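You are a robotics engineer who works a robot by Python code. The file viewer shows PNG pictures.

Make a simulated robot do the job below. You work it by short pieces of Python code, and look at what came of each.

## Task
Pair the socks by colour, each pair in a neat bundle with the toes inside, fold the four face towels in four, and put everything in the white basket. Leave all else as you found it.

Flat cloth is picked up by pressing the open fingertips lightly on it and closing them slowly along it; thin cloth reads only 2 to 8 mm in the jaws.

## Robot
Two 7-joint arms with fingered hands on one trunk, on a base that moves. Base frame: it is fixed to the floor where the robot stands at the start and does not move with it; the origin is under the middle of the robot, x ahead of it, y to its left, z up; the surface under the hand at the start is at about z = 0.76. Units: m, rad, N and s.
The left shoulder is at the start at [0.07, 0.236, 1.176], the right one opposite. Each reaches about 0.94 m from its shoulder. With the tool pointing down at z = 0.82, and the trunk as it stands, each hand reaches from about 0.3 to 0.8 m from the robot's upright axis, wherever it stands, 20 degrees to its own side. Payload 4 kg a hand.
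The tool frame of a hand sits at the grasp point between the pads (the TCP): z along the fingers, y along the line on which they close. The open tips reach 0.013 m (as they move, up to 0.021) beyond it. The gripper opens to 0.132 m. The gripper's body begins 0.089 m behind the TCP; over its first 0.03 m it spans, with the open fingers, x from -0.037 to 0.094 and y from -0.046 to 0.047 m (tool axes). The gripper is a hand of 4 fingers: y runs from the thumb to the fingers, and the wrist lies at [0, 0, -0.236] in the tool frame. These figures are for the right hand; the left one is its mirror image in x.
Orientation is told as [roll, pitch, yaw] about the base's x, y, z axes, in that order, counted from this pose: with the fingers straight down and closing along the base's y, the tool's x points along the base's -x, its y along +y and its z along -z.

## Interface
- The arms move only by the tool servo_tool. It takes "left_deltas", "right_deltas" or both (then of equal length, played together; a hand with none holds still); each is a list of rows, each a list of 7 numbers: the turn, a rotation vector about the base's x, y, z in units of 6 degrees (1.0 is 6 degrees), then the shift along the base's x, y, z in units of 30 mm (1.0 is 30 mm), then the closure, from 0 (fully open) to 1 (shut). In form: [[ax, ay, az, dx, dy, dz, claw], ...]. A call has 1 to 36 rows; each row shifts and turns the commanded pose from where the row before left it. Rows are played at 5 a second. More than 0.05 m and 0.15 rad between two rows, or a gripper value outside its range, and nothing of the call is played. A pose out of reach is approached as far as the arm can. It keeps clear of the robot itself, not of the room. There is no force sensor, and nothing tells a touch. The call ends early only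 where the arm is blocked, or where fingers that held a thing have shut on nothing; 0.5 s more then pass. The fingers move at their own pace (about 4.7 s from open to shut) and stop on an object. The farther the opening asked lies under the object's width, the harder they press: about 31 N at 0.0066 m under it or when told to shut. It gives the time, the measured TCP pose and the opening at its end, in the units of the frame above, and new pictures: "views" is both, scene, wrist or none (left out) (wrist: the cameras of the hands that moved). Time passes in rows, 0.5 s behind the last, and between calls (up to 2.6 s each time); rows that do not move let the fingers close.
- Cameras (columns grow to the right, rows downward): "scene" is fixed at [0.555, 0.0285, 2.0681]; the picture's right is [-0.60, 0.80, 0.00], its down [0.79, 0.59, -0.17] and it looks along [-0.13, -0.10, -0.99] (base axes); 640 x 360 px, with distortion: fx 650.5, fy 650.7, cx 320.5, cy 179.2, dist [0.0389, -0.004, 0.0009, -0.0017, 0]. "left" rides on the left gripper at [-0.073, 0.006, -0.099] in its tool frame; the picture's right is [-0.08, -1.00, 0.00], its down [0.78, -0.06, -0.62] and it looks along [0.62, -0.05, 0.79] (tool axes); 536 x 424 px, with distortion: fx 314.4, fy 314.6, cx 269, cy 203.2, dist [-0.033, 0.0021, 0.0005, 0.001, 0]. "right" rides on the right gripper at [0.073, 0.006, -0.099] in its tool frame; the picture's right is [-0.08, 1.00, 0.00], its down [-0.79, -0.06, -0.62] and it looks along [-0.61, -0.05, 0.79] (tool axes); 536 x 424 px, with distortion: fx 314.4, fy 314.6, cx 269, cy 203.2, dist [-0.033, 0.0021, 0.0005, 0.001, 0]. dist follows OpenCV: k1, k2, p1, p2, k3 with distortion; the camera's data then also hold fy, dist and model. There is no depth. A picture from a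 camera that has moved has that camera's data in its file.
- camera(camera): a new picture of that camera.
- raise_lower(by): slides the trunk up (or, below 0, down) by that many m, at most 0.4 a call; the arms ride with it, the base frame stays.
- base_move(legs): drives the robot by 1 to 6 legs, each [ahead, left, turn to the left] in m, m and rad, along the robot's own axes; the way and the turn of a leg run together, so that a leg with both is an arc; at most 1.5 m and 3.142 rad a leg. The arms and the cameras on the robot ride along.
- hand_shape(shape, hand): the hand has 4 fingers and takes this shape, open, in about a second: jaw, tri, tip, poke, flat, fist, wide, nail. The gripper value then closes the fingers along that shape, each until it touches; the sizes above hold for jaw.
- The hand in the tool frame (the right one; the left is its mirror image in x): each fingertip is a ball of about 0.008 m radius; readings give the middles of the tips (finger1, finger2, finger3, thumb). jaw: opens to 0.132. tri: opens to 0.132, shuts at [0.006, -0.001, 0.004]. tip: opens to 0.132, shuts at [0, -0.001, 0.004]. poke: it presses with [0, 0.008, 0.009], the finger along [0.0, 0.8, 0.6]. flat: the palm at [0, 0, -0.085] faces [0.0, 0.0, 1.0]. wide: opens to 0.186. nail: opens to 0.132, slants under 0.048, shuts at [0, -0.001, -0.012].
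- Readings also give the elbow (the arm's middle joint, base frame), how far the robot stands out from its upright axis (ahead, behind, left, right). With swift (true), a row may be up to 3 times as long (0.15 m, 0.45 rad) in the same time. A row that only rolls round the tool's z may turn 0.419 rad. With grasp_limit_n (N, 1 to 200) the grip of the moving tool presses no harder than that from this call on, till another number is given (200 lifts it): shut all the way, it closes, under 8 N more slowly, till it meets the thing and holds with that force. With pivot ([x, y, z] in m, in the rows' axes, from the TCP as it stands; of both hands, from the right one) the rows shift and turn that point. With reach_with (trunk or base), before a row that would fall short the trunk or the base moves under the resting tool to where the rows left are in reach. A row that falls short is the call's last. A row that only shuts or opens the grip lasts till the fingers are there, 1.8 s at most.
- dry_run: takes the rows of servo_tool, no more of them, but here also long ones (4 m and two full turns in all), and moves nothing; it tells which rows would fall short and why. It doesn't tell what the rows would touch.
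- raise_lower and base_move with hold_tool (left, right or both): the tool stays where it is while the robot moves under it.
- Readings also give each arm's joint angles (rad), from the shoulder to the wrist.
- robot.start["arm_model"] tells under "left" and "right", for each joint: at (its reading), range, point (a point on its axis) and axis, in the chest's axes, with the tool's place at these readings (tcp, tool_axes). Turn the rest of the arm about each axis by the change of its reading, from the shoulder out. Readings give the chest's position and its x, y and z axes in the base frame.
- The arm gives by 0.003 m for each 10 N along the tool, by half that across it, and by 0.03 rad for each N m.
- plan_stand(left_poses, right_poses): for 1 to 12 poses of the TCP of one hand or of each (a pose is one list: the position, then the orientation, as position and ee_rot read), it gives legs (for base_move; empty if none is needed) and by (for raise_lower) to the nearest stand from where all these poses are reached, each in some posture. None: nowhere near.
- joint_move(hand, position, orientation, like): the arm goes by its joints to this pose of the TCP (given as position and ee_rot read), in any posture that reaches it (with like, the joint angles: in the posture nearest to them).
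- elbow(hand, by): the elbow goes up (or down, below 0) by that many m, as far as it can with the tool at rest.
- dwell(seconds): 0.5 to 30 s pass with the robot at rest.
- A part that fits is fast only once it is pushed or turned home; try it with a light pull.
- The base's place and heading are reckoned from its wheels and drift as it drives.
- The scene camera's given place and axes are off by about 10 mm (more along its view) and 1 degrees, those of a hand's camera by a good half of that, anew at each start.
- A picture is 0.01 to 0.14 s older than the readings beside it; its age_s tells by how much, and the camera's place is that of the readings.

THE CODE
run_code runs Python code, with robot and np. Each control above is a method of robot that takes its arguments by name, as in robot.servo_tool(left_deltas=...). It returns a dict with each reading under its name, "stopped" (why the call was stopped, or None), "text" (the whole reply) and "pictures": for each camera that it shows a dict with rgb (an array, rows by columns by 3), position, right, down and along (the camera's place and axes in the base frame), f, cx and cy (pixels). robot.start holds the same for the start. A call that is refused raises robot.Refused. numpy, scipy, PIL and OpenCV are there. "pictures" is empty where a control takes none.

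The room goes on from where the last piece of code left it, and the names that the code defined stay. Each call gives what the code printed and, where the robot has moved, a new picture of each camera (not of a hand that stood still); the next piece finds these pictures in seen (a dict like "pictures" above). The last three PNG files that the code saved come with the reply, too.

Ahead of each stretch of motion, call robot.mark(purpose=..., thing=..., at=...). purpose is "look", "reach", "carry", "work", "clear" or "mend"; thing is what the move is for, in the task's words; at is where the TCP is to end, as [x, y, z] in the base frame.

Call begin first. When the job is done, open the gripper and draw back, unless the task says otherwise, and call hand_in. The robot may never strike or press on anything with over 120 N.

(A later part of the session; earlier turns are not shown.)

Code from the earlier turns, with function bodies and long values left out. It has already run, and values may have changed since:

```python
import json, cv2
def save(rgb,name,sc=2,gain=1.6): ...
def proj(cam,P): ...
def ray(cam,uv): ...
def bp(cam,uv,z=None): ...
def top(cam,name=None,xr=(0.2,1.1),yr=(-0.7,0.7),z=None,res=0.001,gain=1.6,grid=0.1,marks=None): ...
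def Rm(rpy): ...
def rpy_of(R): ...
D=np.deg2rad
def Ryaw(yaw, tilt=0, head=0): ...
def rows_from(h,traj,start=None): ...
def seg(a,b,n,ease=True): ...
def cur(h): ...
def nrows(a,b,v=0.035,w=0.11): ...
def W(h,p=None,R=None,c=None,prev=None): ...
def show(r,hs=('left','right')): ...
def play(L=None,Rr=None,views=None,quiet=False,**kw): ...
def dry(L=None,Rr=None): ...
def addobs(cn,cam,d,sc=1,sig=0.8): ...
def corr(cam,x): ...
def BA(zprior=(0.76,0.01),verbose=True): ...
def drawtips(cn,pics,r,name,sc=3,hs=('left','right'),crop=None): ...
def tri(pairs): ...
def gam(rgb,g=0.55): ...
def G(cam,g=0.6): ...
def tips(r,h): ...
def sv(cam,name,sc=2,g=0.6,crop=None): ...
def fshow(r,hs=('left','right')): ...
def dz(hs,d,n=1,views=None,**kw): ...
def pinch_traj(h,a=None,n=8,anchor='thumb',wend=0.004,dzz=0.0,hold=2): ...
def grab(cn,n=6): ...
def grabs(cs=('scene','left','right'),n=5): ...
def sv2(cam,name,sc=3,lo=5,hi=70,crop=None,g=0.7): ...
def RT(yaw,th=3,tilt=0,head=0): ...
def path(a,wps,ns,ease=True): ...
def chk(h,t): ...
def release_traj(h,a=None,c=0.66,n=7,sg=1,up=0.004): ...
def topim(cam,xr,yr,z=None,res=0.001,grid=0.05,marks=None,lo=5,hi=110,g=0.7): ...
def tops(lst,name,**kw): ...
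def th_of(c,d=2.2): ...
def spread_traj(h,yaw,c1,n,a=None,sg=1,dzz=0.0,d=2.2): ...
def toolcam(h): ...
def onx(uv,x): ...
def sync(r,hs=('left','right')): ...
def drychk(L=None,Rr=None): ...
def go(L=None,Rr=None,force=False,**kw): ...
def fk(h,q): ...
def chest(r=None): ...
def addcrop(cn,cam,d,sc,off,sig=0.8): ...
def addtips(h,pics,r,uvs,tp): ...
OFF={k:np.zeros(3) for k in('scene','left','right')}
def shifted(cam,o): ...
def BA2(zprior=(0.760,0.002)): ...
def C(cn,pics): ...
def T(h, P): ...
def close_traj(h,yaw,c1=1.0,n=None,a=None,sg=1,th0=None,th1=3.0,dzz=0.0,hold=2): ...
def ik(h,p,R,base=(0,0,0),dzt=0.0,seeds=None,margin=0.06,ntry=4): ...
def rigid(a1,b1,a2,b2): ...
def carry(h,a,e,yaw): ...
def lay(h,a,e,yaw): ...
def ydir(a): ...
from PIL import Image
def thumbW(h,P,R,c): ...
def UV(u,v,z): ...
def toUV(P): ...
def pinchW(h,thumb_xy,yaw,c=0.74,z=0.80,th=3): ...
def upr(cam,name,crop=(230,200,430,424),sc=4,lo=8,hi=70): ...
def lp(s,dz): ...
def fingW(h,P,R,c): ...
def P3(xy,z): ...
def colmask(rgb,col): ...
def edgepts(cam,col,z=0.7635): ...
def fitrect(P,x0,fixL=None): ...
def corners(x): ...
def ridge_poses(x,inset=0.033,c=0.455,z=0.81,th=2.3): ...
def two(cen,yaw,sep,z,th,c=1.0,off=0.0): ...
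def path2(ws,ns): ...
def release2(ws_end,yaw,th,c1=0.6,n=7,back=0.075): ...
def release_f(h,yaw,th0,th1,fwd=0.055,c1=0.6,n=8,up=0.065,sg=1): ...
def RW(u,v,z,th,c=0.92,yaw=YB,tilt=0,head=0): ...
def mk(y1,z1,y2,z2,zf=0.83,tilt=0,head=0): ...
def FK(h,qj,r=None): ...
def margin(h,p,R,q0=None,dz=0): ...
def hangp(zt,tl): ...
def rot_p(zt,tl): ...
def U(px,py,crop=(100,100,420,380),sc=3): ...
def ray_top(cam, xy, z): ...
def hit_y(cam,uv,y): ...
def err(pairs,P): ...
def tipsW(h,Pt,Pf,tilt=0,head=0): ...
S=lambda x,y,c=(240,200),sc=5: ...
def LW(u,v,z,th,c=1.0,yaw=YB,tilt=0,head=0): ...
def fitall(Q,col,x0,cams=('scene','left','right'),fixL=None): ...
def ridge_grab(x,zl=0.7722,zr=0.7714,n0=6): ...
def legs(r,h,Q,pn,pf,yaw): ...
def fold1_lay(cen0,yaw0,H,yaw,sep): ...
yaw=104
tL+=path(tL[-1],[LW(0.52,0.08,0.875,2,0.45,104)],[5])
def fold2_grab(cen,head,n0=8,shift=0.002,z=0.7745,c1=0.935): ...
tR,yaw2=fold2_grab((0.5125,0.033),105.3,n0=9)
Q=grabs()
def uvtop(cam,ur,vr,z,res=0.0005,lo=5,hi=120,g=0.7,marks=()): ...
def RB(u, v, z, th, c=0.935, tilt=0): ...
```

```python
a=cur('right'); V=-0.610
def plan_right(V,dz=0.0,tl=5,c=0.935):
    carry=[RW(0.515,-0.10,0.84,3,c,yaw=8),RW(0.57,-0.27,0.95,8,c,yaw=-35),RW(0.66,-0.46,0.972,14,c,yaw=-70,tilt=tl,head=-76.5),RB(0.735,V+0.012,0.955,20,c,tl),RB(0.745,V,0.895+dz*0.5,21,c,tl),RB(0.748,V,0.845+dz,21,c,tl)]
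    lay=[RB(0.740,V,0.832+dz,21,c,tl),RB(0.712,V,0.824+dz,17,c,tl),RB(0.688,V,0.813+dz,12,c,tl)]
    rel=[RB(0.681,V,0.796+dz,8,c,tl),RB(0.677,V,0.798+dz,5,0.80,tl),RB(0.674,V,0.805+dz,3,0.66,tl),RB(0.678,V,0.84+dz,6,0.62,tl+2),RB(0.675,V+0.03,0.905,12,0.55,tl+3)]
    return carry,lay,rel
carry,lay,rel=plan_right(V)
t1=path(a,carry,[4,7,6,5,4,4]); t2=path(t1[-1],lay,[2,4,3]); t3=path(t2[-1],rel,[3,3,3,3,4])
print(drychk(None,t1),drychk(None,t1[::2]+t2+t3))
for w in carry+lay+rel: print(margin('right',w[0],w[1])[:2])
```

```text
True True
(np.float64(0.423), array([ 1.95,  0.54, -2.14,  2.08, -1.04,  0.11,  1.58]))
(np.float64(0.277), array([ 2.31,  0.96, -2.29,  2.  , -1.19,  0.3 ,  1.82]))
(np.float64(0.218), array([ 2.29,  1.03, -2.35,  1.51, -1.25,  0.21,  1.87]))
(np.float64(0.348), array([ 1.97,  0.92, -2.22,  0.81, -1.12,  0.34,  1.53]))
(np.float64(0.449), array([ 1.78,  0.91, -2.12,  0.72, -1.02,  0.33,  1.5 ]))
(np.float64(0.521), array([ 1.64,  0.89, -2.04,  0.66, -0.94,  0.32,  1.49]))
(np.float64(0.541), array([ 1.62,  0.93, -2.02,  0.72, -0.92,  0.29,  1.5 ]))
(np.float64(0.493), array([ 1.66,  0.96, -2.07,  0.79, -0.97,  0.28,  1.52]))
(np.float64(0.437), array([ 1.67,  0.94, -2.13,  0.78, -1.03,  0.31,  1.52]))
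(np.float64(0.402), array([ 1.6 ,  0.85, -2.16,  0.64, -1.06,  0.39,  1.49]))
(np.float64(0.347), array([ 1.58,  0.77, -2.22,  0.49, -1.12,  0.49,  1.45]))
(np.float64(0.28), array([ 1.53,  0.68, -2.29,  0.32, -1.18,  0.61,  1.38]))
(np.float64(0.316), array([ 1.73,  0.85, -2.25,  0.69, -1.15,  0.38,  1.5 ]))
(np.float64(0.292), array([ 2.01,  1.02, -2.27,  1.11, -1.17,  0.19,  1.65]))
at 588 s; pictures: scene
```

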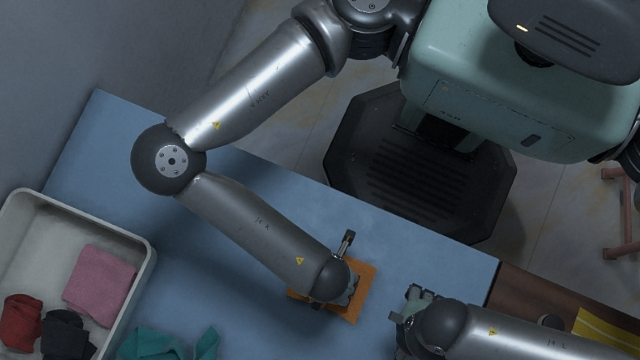

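```python
t1=path(a,carry[:5],[4,7,6,5,5])
robot.mark(purpose='carry',thing='orange face towel',at=list(np.round(rel[0][0],3)))
r=go(Rr=t1); print(r['stands out'],r['right_joint angles'])
Q=grabs(('scene','right'))
sv2(Q['right'],'a.png',2,5,90); sv2(Q['scene'],'b.png',5,5,130,crop=(0,180,180,360))
```

```text
right pos [0.8674, -0.4133, 0.8931] err [0.0009 0.0005 0.0001] rot [ 18.7  -5.  -76.7] w 0.0088 elb [0.478, -0.345, 1.211]
t 594.5 stopped None chest [0.0649, 0.0507, 1.1749]
right tips(tool mm) [[12.7, 3.7], [16.8, 5.9], [13.0, 5.4], [-11.9, 2.7]] tipz [0.8837 0.8849 0.8861 0.8787]
[0.72, 0.29, 0.37, 0.67] [1.787, 0.871, -2.136, 0.665, -1.065, 0.361, 1.484]
at 595 s; pictures: scene, right, a.png, b.png
```

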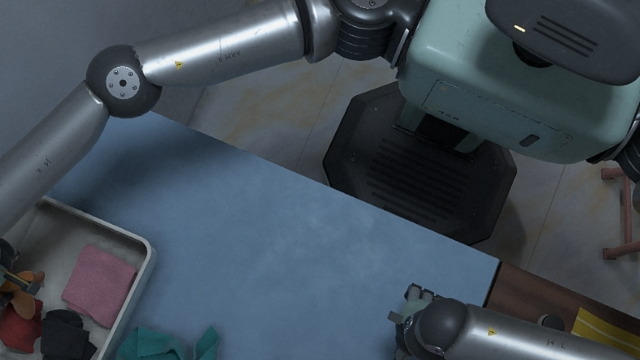

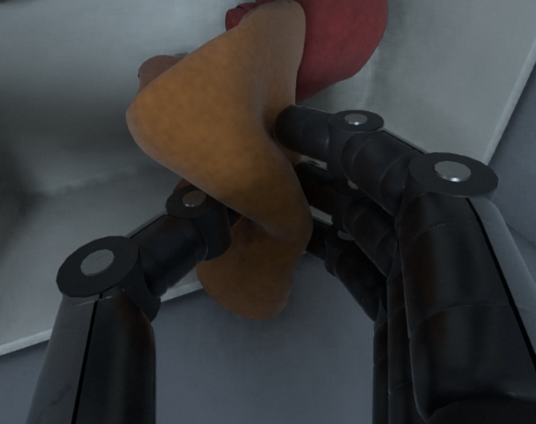

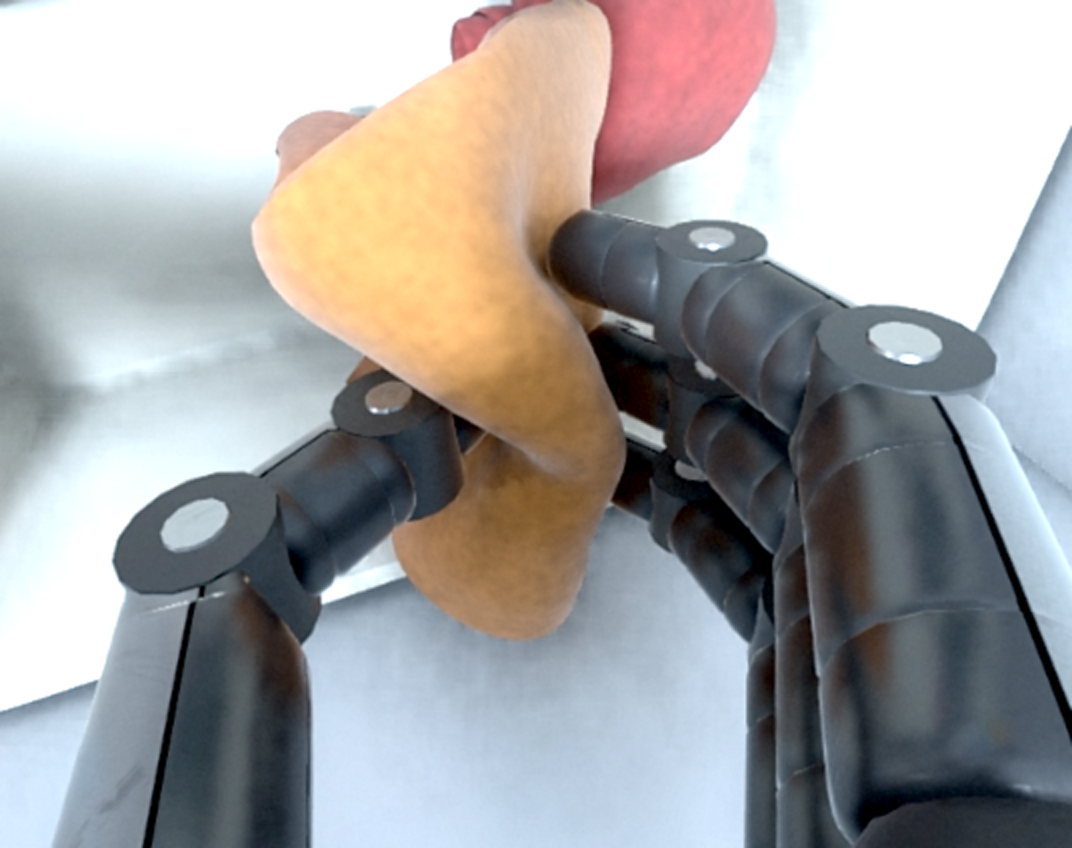

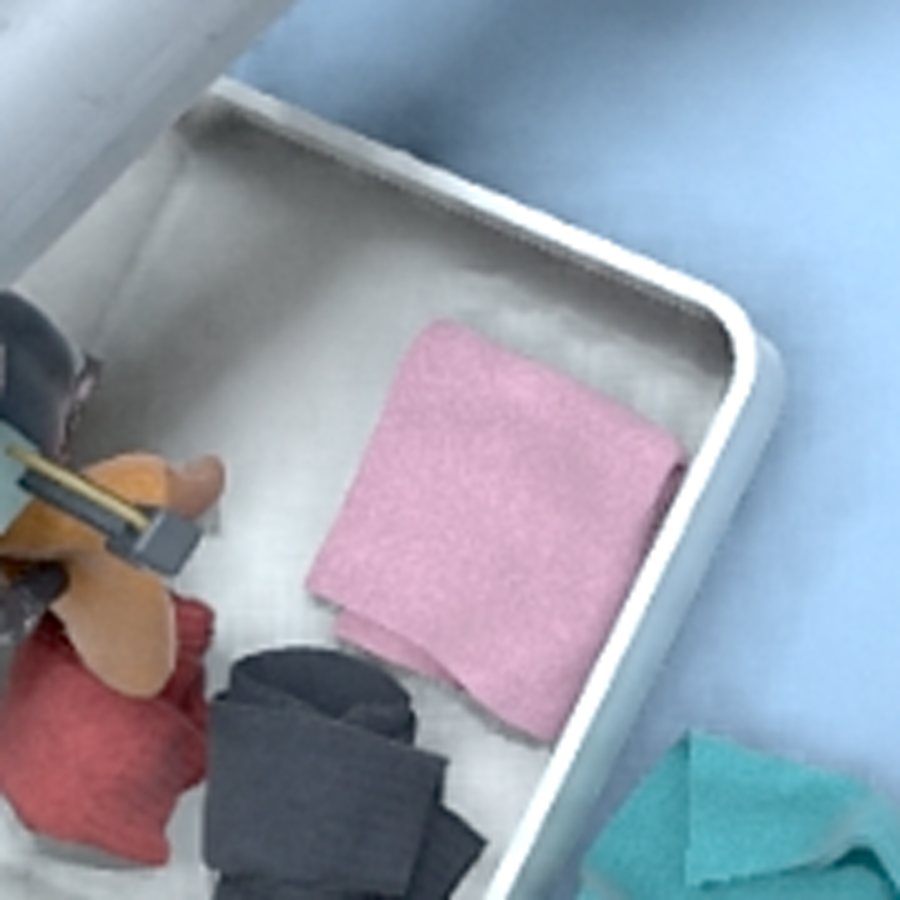

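```python
a=cur('right')
t2=path(a,[carry[5]]+lay,[4,2,4,3])
r=go(Rr=t2); print(r['stands out'])
Q=grabs(('scene','right'))
sv2(Q['right'],'a.png',2,5,90); sv2(Q['scene'],'b.png',5,5,130,crop=(0,180,180,360))
```

```text
right pos [0.8118, -0.4263, 0.8114] err [0.0007 0.0008 0.0004] rot [  9.8  -5.2 -76.4] w 0.0082 elb [0.472, -0.3571, 1.1799]
t 597.7 stopped None chest [0.0649, 0.0507, 1.1749]
right tips(tool mm) [[12.7, 3.7], [15.7, 6.4], [13.0, 5.4], [-12.0, 3.8]] tipz [0.7998 0.7998 0.8023 0.7976]
[0.67, 0.29, 0.37, 0.67]
at 598 s; pictures: scene, right, a.png, b.png
```

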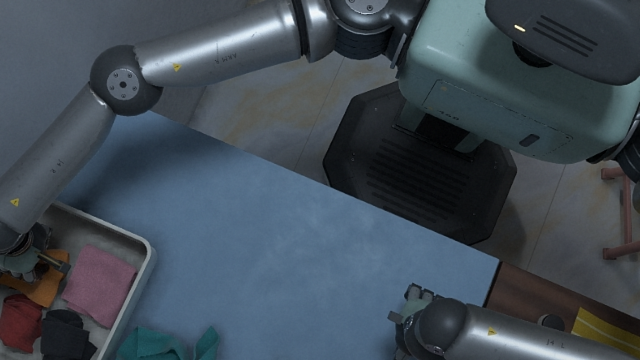

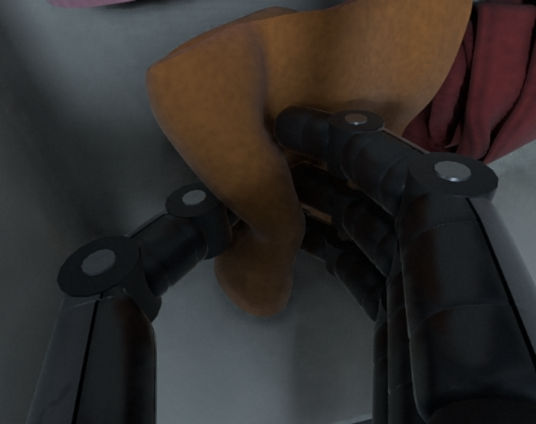

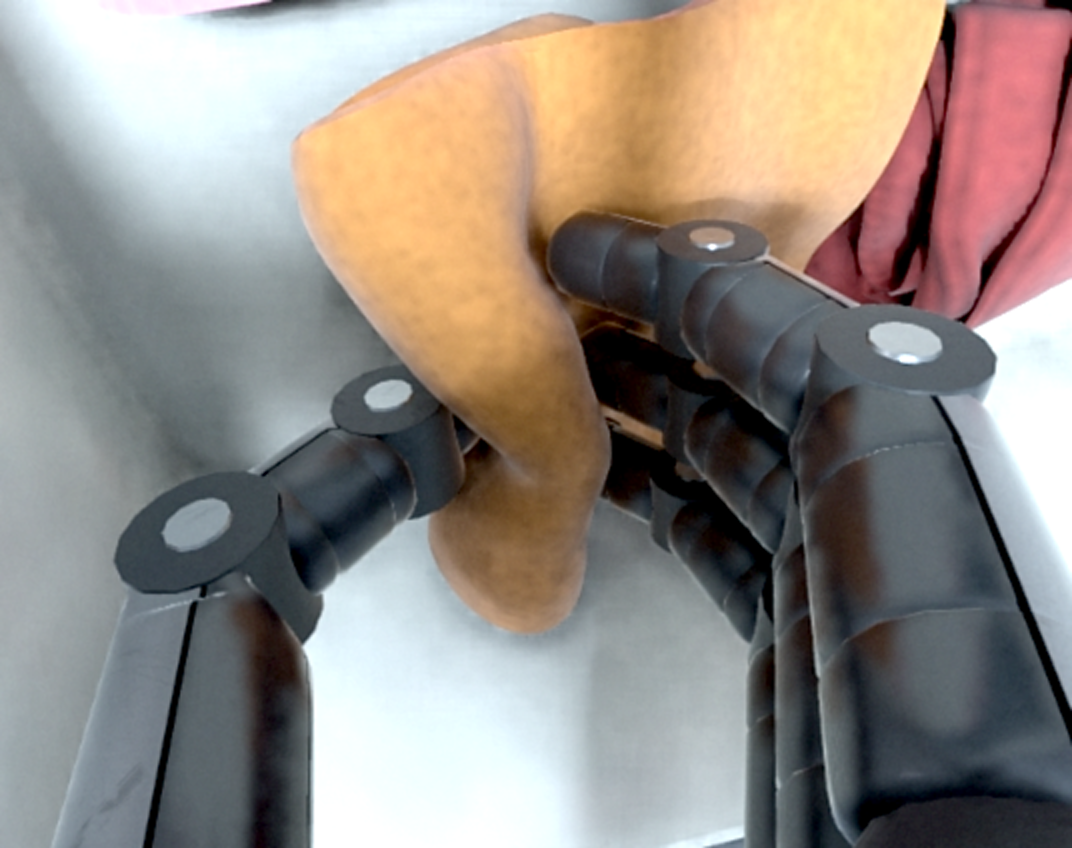

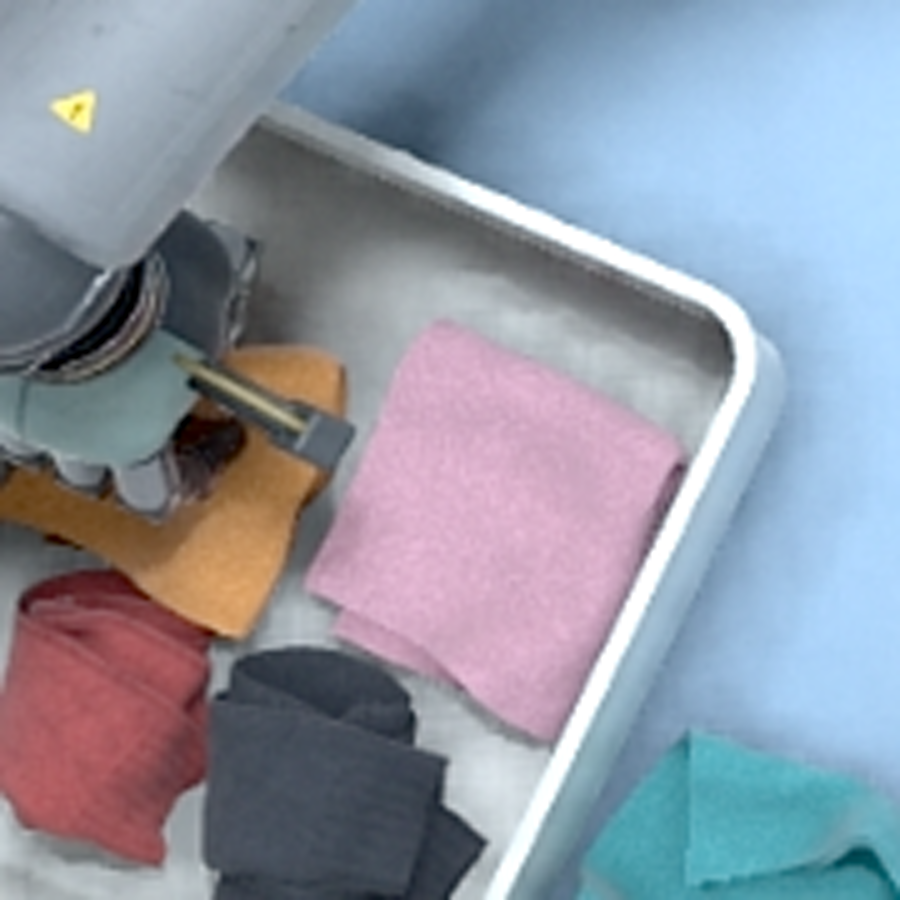

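```python
a=cur('right')
rel=[RB(0.678,V,0.797,8,0.935,5),RB(0.675,V,0.798,5,0.80,5),RB(0.673,V,0.805,3,0.66,5),RB(0.676,V,0.84,6,0.62,7),RB(0.675,V+0.04,0.91,10,0.5,6)]
t3=path(a,rel,[3,4,3,3,5])
robot.mark(purpose='clear',thing='orange face towel',at=list(np.round(rel[-1][0],3)))
r=go(Rr=t3); print(r['stands out'])
Q=grabs(('scene','right'))
sv2(Q['right'],'a.png',2,5,90); sv2(Q['scene'],'b.png',5,5,130,crop=(0,180,180,360))
```

```text
right pos [0.7901, -0.3902, 0.909] err [0.001 0.001 0.001] rot [  7.7  -6.1 -76.3] w 0.0649 elb [0.4517, -0.3762, 1.2309]
t 601.8 stopped None chest [0.0649, 0.0508, 1.1751]
right tips(tool mm) [[39.6, 5.4], [41.3, 4.9], [40.6, 4.5], [-41.4, 3.4]] tipz [0.8985 0.9017 0.9044 0.8922]
[0.67, 0.29, 0.37, 0.63]
at 602 s; pictures: scene, right, a.png, b.png
```

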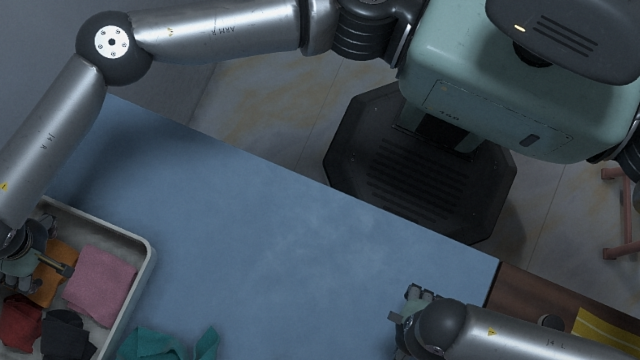

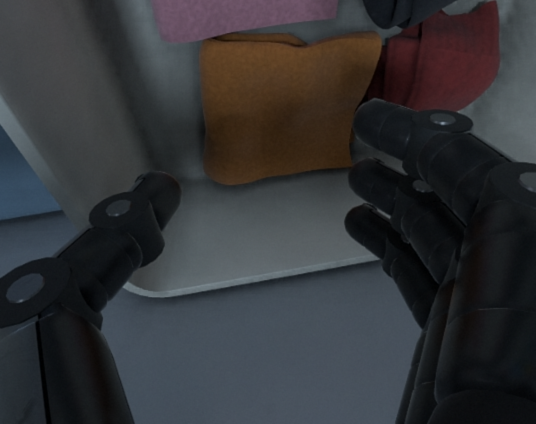

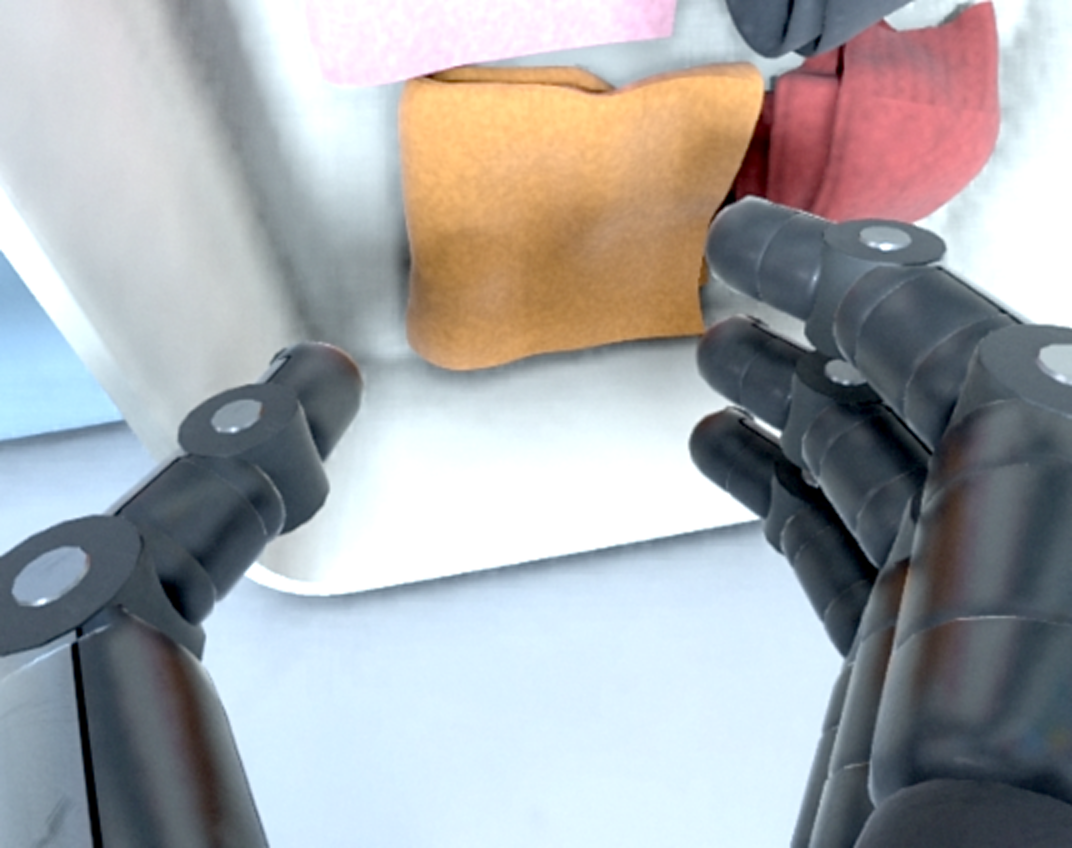

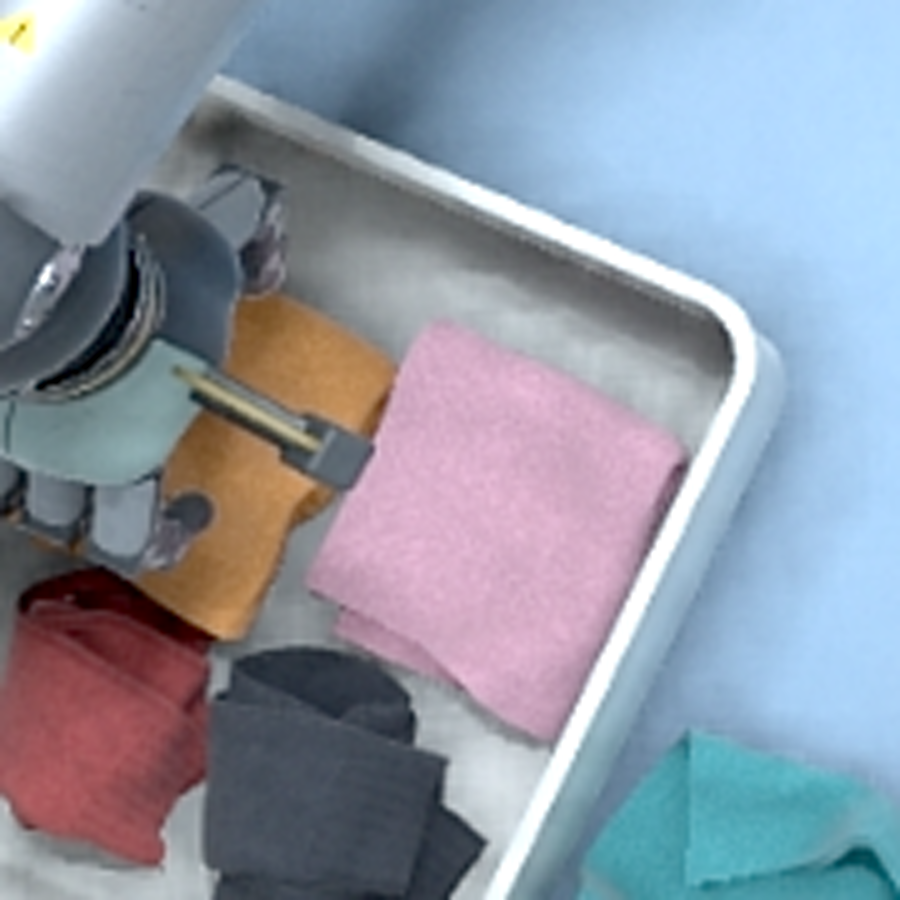

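```python
Q=grabs(('scene','right'),n=9)
upr(Q['right'],'a.png',crop=(180,0,400,200),sc=5,lo=5,hi=65)
Image.fromarray(np.hstack([uvtop(C(c,Q),(0.60,0.82),(-0.70,-0.50),0.78,res=0.0003,hi=h_) for c,h_ in (('right',70),('scene',100))])).save('b.png')
```

```text
at 602 s; pictures: a.png, b.png
```

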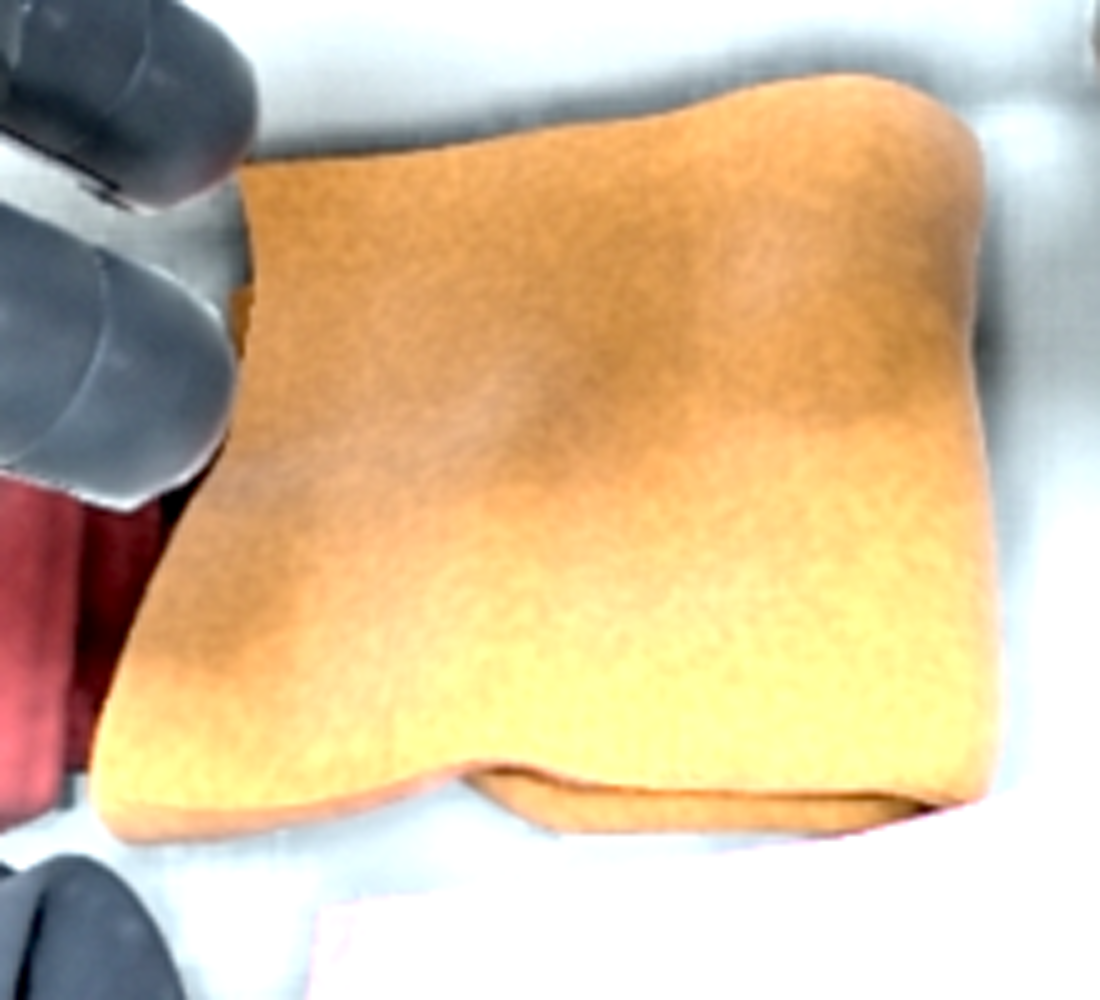

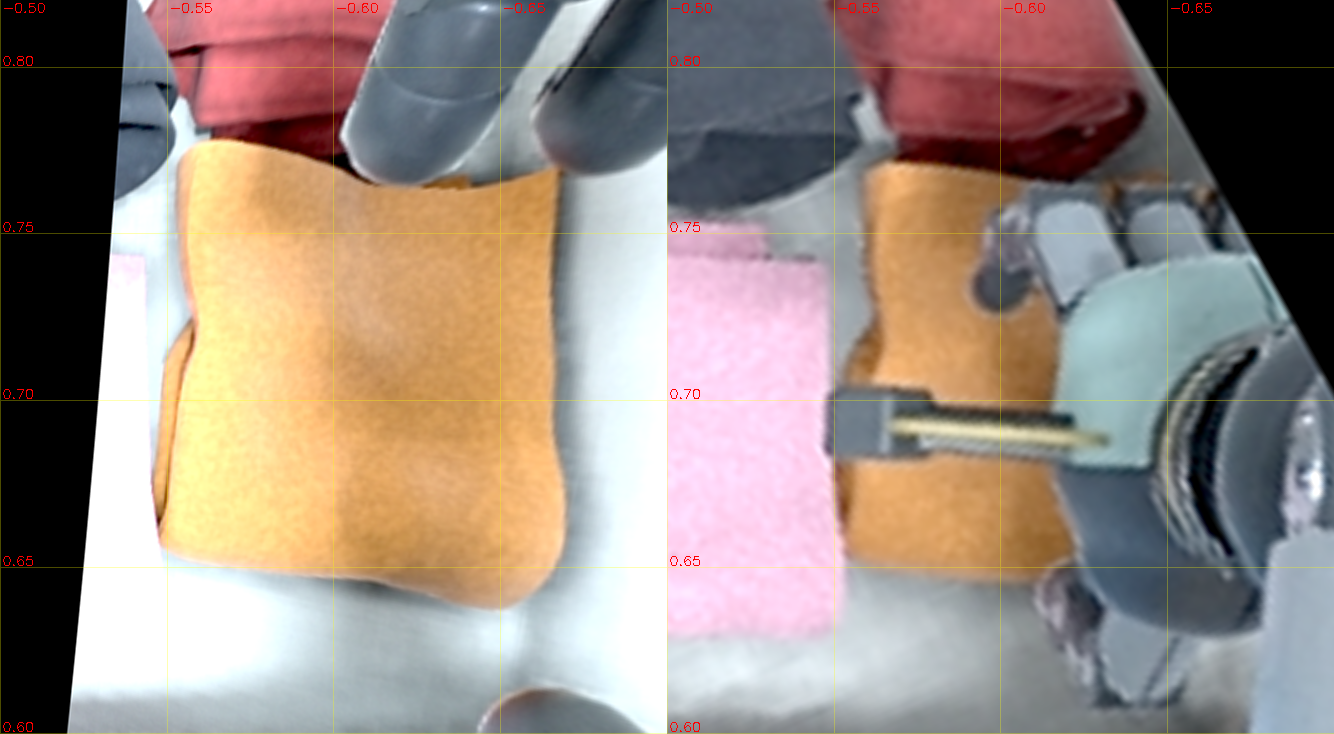

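```python
a=cur('right')
for yw in (-160,-155,-150):
    w=RW(0.695,-0.535,0.855,-6,0.42,yaw=yw,tilt=6,head=13.5)
    t=path(a,[RW(0.69,-0.545,0.90,2,0.45,yaw=-120,tilt=8,head=0),w],[7,7])
    if drychk(None,t): break
print(yw,margin('right',w[0],w[1]))
robot.mark(purpose='mend',thing='orange face towel',at=list(np.round(w[0],3)))
r=go(Rr=t); print(r['stands out'],r['right_joint angles'])
Q=grabs(('scene','right'),n=9)
upr(Q['right'],'a.png',crop=(0,0,536,424),sc=2,lo=5,hi=70); upr(Q['right'],'b.png',crop=(30,20,530,250),sc=3,lo=5,hi=70)
```

```text
-160 (np.float64(0.147), array([ 1.68,  0.75, -2.1 ,  0.53, -1.32,  0.55,  2.86]), np.float64(0.0))
right pos [0.8009, -0.3518, 0.8521] err [ 0.0005  0.0007 -0.0009] rot [  -7.5    5.6 -159.9] w 0.0745 elb [0.5101, -0.2831, 1.177]
t 605.8 stopped None chest [0.0649, 0.0509, 1.1754]
right tips(tool mm) [[46.2, 4.7], [45.2, 4.8], [46.2, 5.5], [-47.2, 2.9]] tipz [0.8356 0.8334 0.8304 0.8474]
[0.72, 0.29, 0.37, 0.65] [1.634, 0.672, -2.155, 0.344, -1.368, 0.688, 2.751]
at 606 s; pictures: scene, right, a.png, b.png
```

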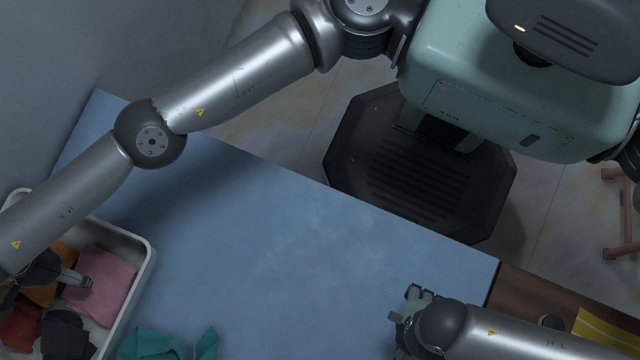

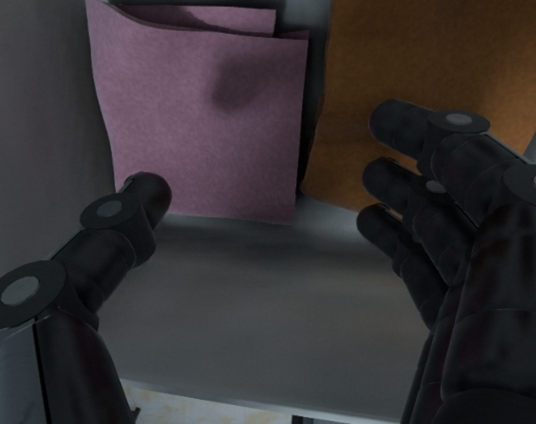

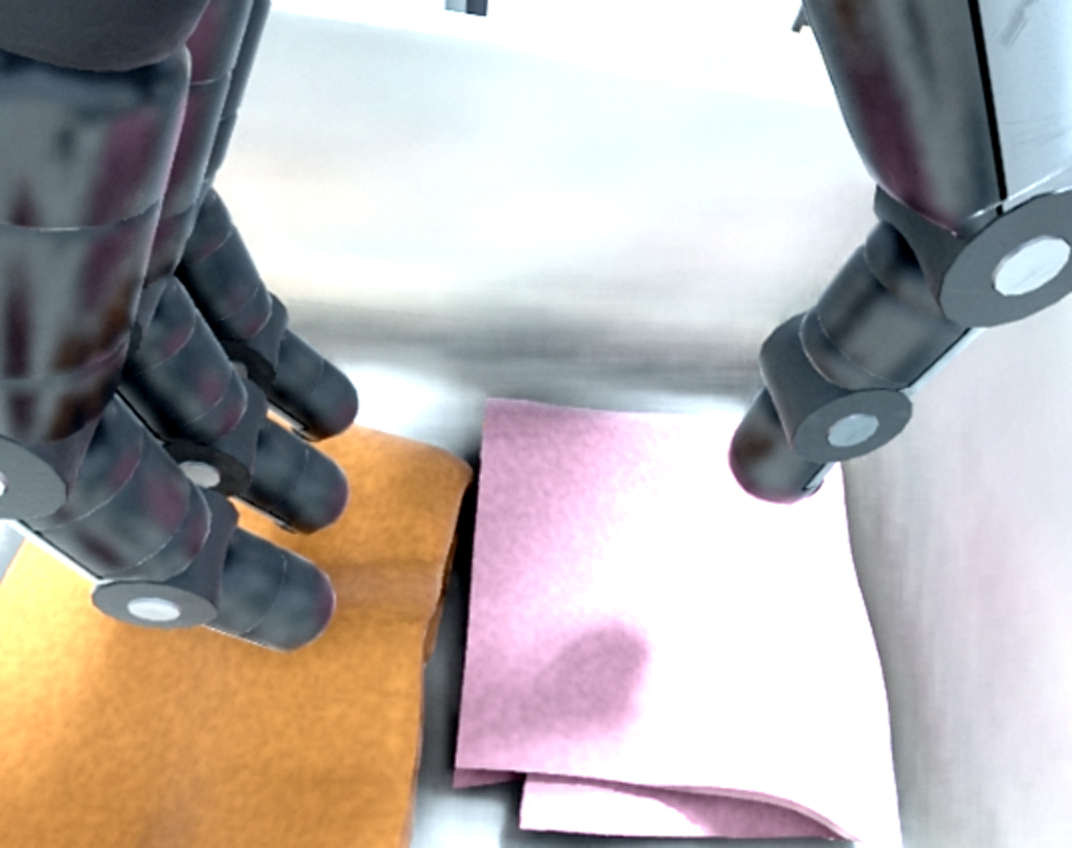

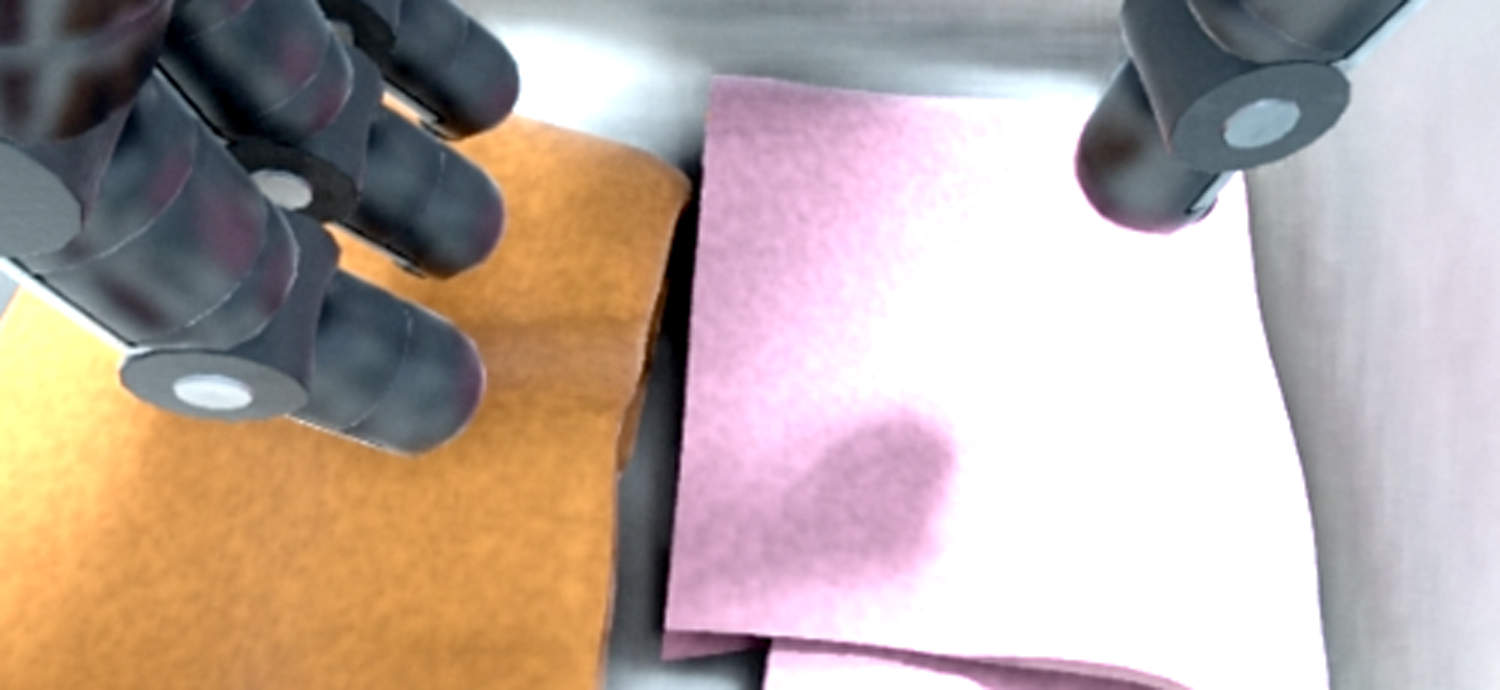

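```python
Image.fromarray(np.hstack([uvtop(C('right',Q),(0.61,0.78),(-0.62,-0.49),z,res=0.00022,hi=55,lo=2,g=0.6) for z in (0.772,0.785)])).save('b.png')
print(toUV(C('right',Q)['position']),C('right',Q)['position'])
```

```text
[ 0.75889503 -0.5453724 ] [ 0.86524136 -0.35314319  0.95590359]
at 606 s; pictures: b.png
```

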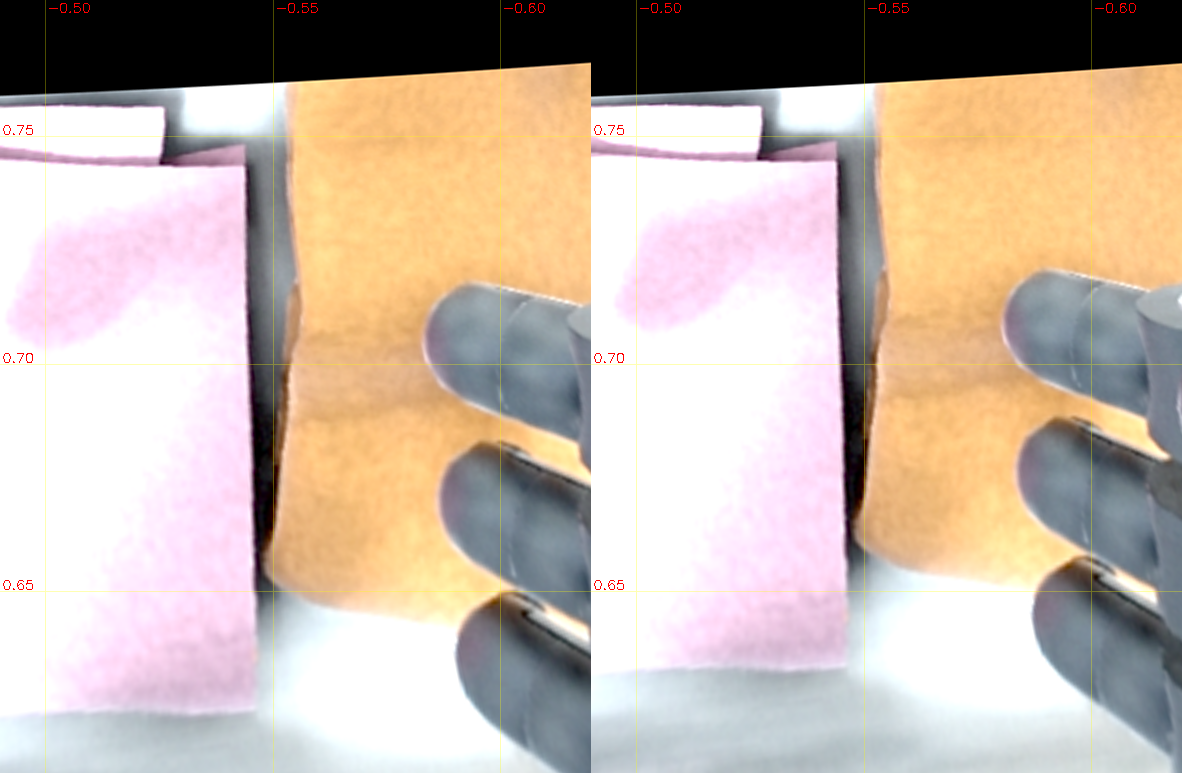

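```python
for u in (0.675,0.685):
  for tl in (3,6,9):
    for th in (2,5):
        w=RW(u,-0.604,0.787,th,0.53,yaw=-160,tilt=tl,head=20)
        print(u,tl,th,margin('right',w[0],w[1])[:2],dry(Rr=path(cur('right'),[RW(u,-0.60,0.82,th,0.53,yaw=-160,tilt=tl,head=20),w],[5,4]))['text'][:90].split('\n')[0])
```

```text
0.675 3 2 (np.float64(0.105), array([ 1.44,  0.6 , -2.43,  0.16, -1.09,  0.86,  2.9 ])) every row is in reach
0.675 3 5 (np.float64(0.224), array([ 1.48,  0.67, -2.14,  0.26, -1.21,  0.51,  2.78])) every row is in reach
0.675 6 2 (np.float64(0.262), array([ 1.48,  0.73, -2.03,  0.3 , -1.2 ,  0.48,  2.74])) every row is in reach
0.675 6 5 (np.float64(0.24), array([ 1.48,  0.83, -1.82,  0.5 , -1.23,  0.21,  2.76])) every row is in reach
0.675 9 2 (np.float64(0.261), array([ 1.46,  0.88, -1.77,  0.52, -1.21,  0.24,  2.74])) every row is in reach
0.675 9 5 (np.float64(0.244), array([ 1.42,  0.94, -1.61,  0.64, -1.22,  0.06,  2.76])) every row is in reach
0.685 3 2 (np.float64(-0.037), array([ 1.44,  0.59, -2.57,  0.17, -0.97,  0.97,  3.04])) right hand would fall short: row 8 (row 8: joint 3, 7 at its end (1 is at the shoulder); s
0.685 3 5 (np.float64(0.092), array([ 1.44,  0.59, -2.41,  0.16, -1.09,  0.79,  2.91])) every row is in reach
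0.685 6 2 (np.float64(0.153), array([ 1.45,  0.64, -2.29,  0.19, -1.1 ,  0.75,  2.85])) every row is in reach
0.685 6 5 (np.float64(0.261), array([ 1.47,  0.72, -1.95,  0.31, -1.21,  0.36,  2.74])) every row is in reach
0.685 9 2 (np.float64(0.278), array([ 1.47,  0.78, -1.88,  0.37, -1.19,  0.37,  2.72])) every row is in reach
0.685 9 5 (np.float64(0.26), array([ 1.44,  0.87, -1.69,  0.53, -1.21,  0.13,  2.74])) every row is in reach
at 606 s; pictures: scene
```

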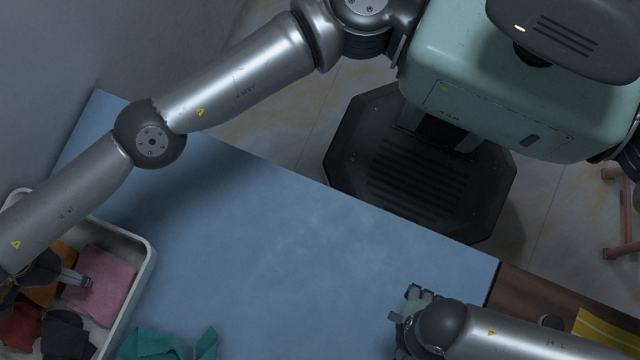

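```python
PK=lambda z,c,th=4,u=0.682,v=-0.604: RW(u,v,z,th,c,yaw=-161,tilt=4.5,head=19)
t=path(cur('right'),[PK(0.825,0.52,3,v=-0.599),PK(0.7875,0.52)],[6,5])+[PK(0.7875,0.52)]
r=go(Rr=t); print(r['stands out']); print(np.c_[toUV(tips(r,'right')+OFF['right']),tips(r,'right')[:,2]].round(4))
Q=grabs(('scene','right'))
upr(Q['right'],'a.png',crop=(0,0,536,424),sc=2,lo=3,hi=55); sv2(Q['scene'],'b.png',5,5,130,crop=(0,180,180,360))
```

```text
right pos [0.8045, -0.4219, 0.7901] err [0.0006 0.0007 0.0046] rot [   1.7    4.2 -160.9] w 0.0629 elb [0.5079, -0.283, 1.134]
t 608.5 stopped None chest [0.0633, 0.0523, 1.1759]
right tips(tool mm) [[40.1, 5.0], [39.1, 4.5], [39.3, 5.4], [-41.2, 3.2]] tipz [0.7799 0.7788 0.7762 0.7776]
[0.7, 0.29, 0.37, 0.7]
[[ 0.7096 -0.6417  0.7879]
 [ 0.6875 -0.6429  0.7868]
 [ 0.6649 -0.6453  0.7842]
 [ 0.6792 -0.563   0.7856]]
at 608 s; pictures: scene, right, a.png, b.png
```

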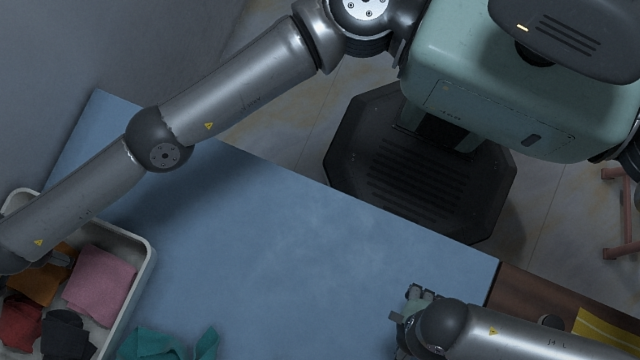

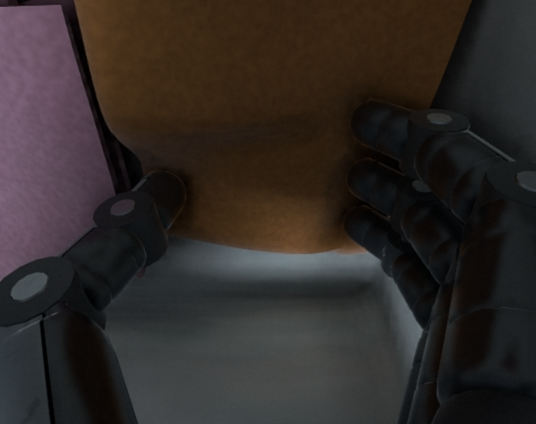

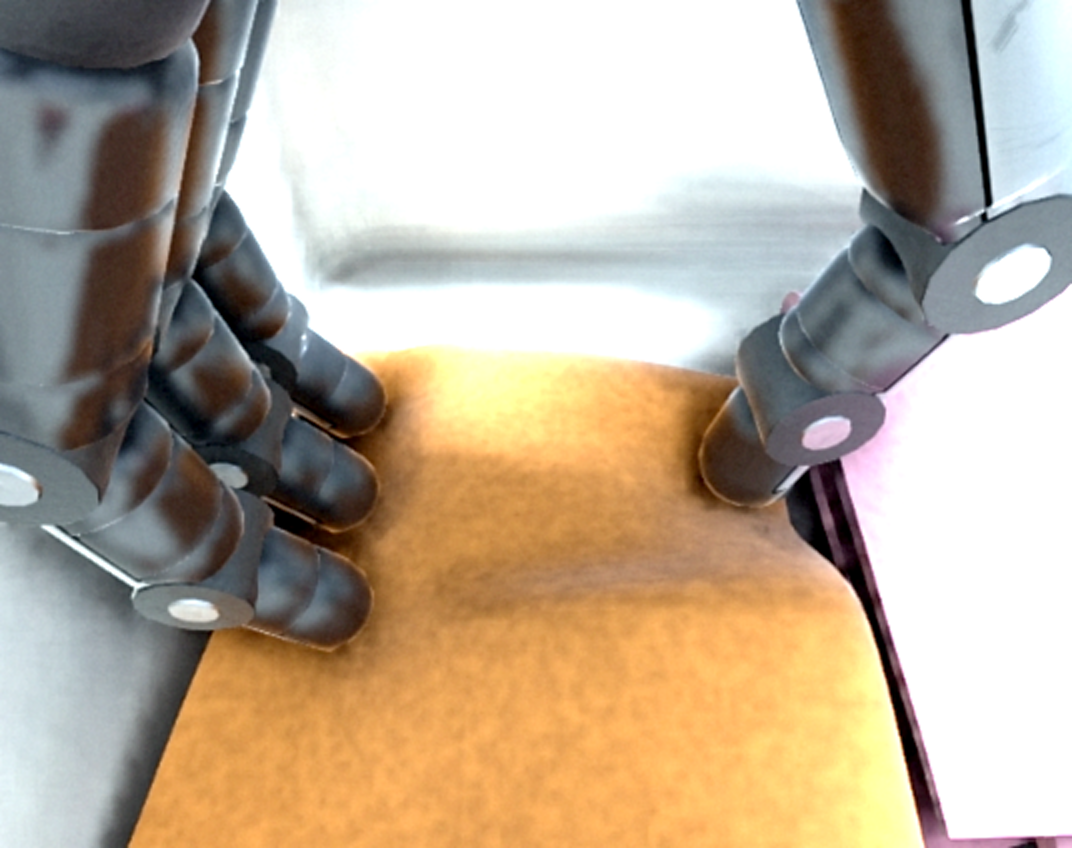

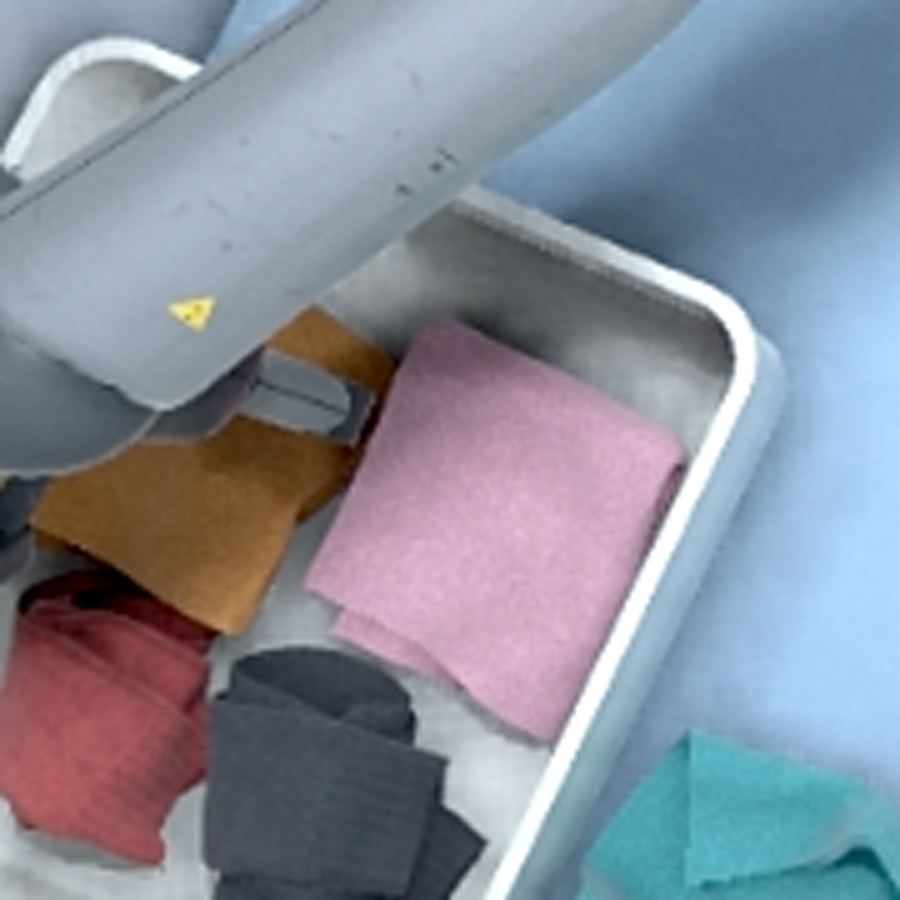

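```python
a=cur('right')
e=PK(0.7885,0.90,5)
t=seg(a,e,12,ease=False)+[e,e]
r=go(Rr=t); print(r['stands out'])
Q=grabs(('scene','right'))
upr(Q['right'],'a.png',crop=(0,0,536,424),sc=2,lo=3,hi=55); sv2(Q['scene'],'b.png',5,5,130,crop=(0,180,180,360))
```

```text
right pos [0.8046, -0.4226, 0.7901] err [0.0007 0.     0.0036] rot [   2.9    4.3 -161. ] w 0.0238 elb [0.508, -0.2819, 1.1339]
t 611.3 stopped None chest [0.0639, 0.0516, 1.1755]
right tips(tool mm) [[16.8, 4.3], [19.1, 4.3], [18.8, 4.4], [-18.4, 1.7]] tipz [0.7804 0.7788 0.7769 0.7795]
[0.7, 0.29, 0.37, 0.69]
at 611 s; pictures: scene, right, a.png, b.png
```

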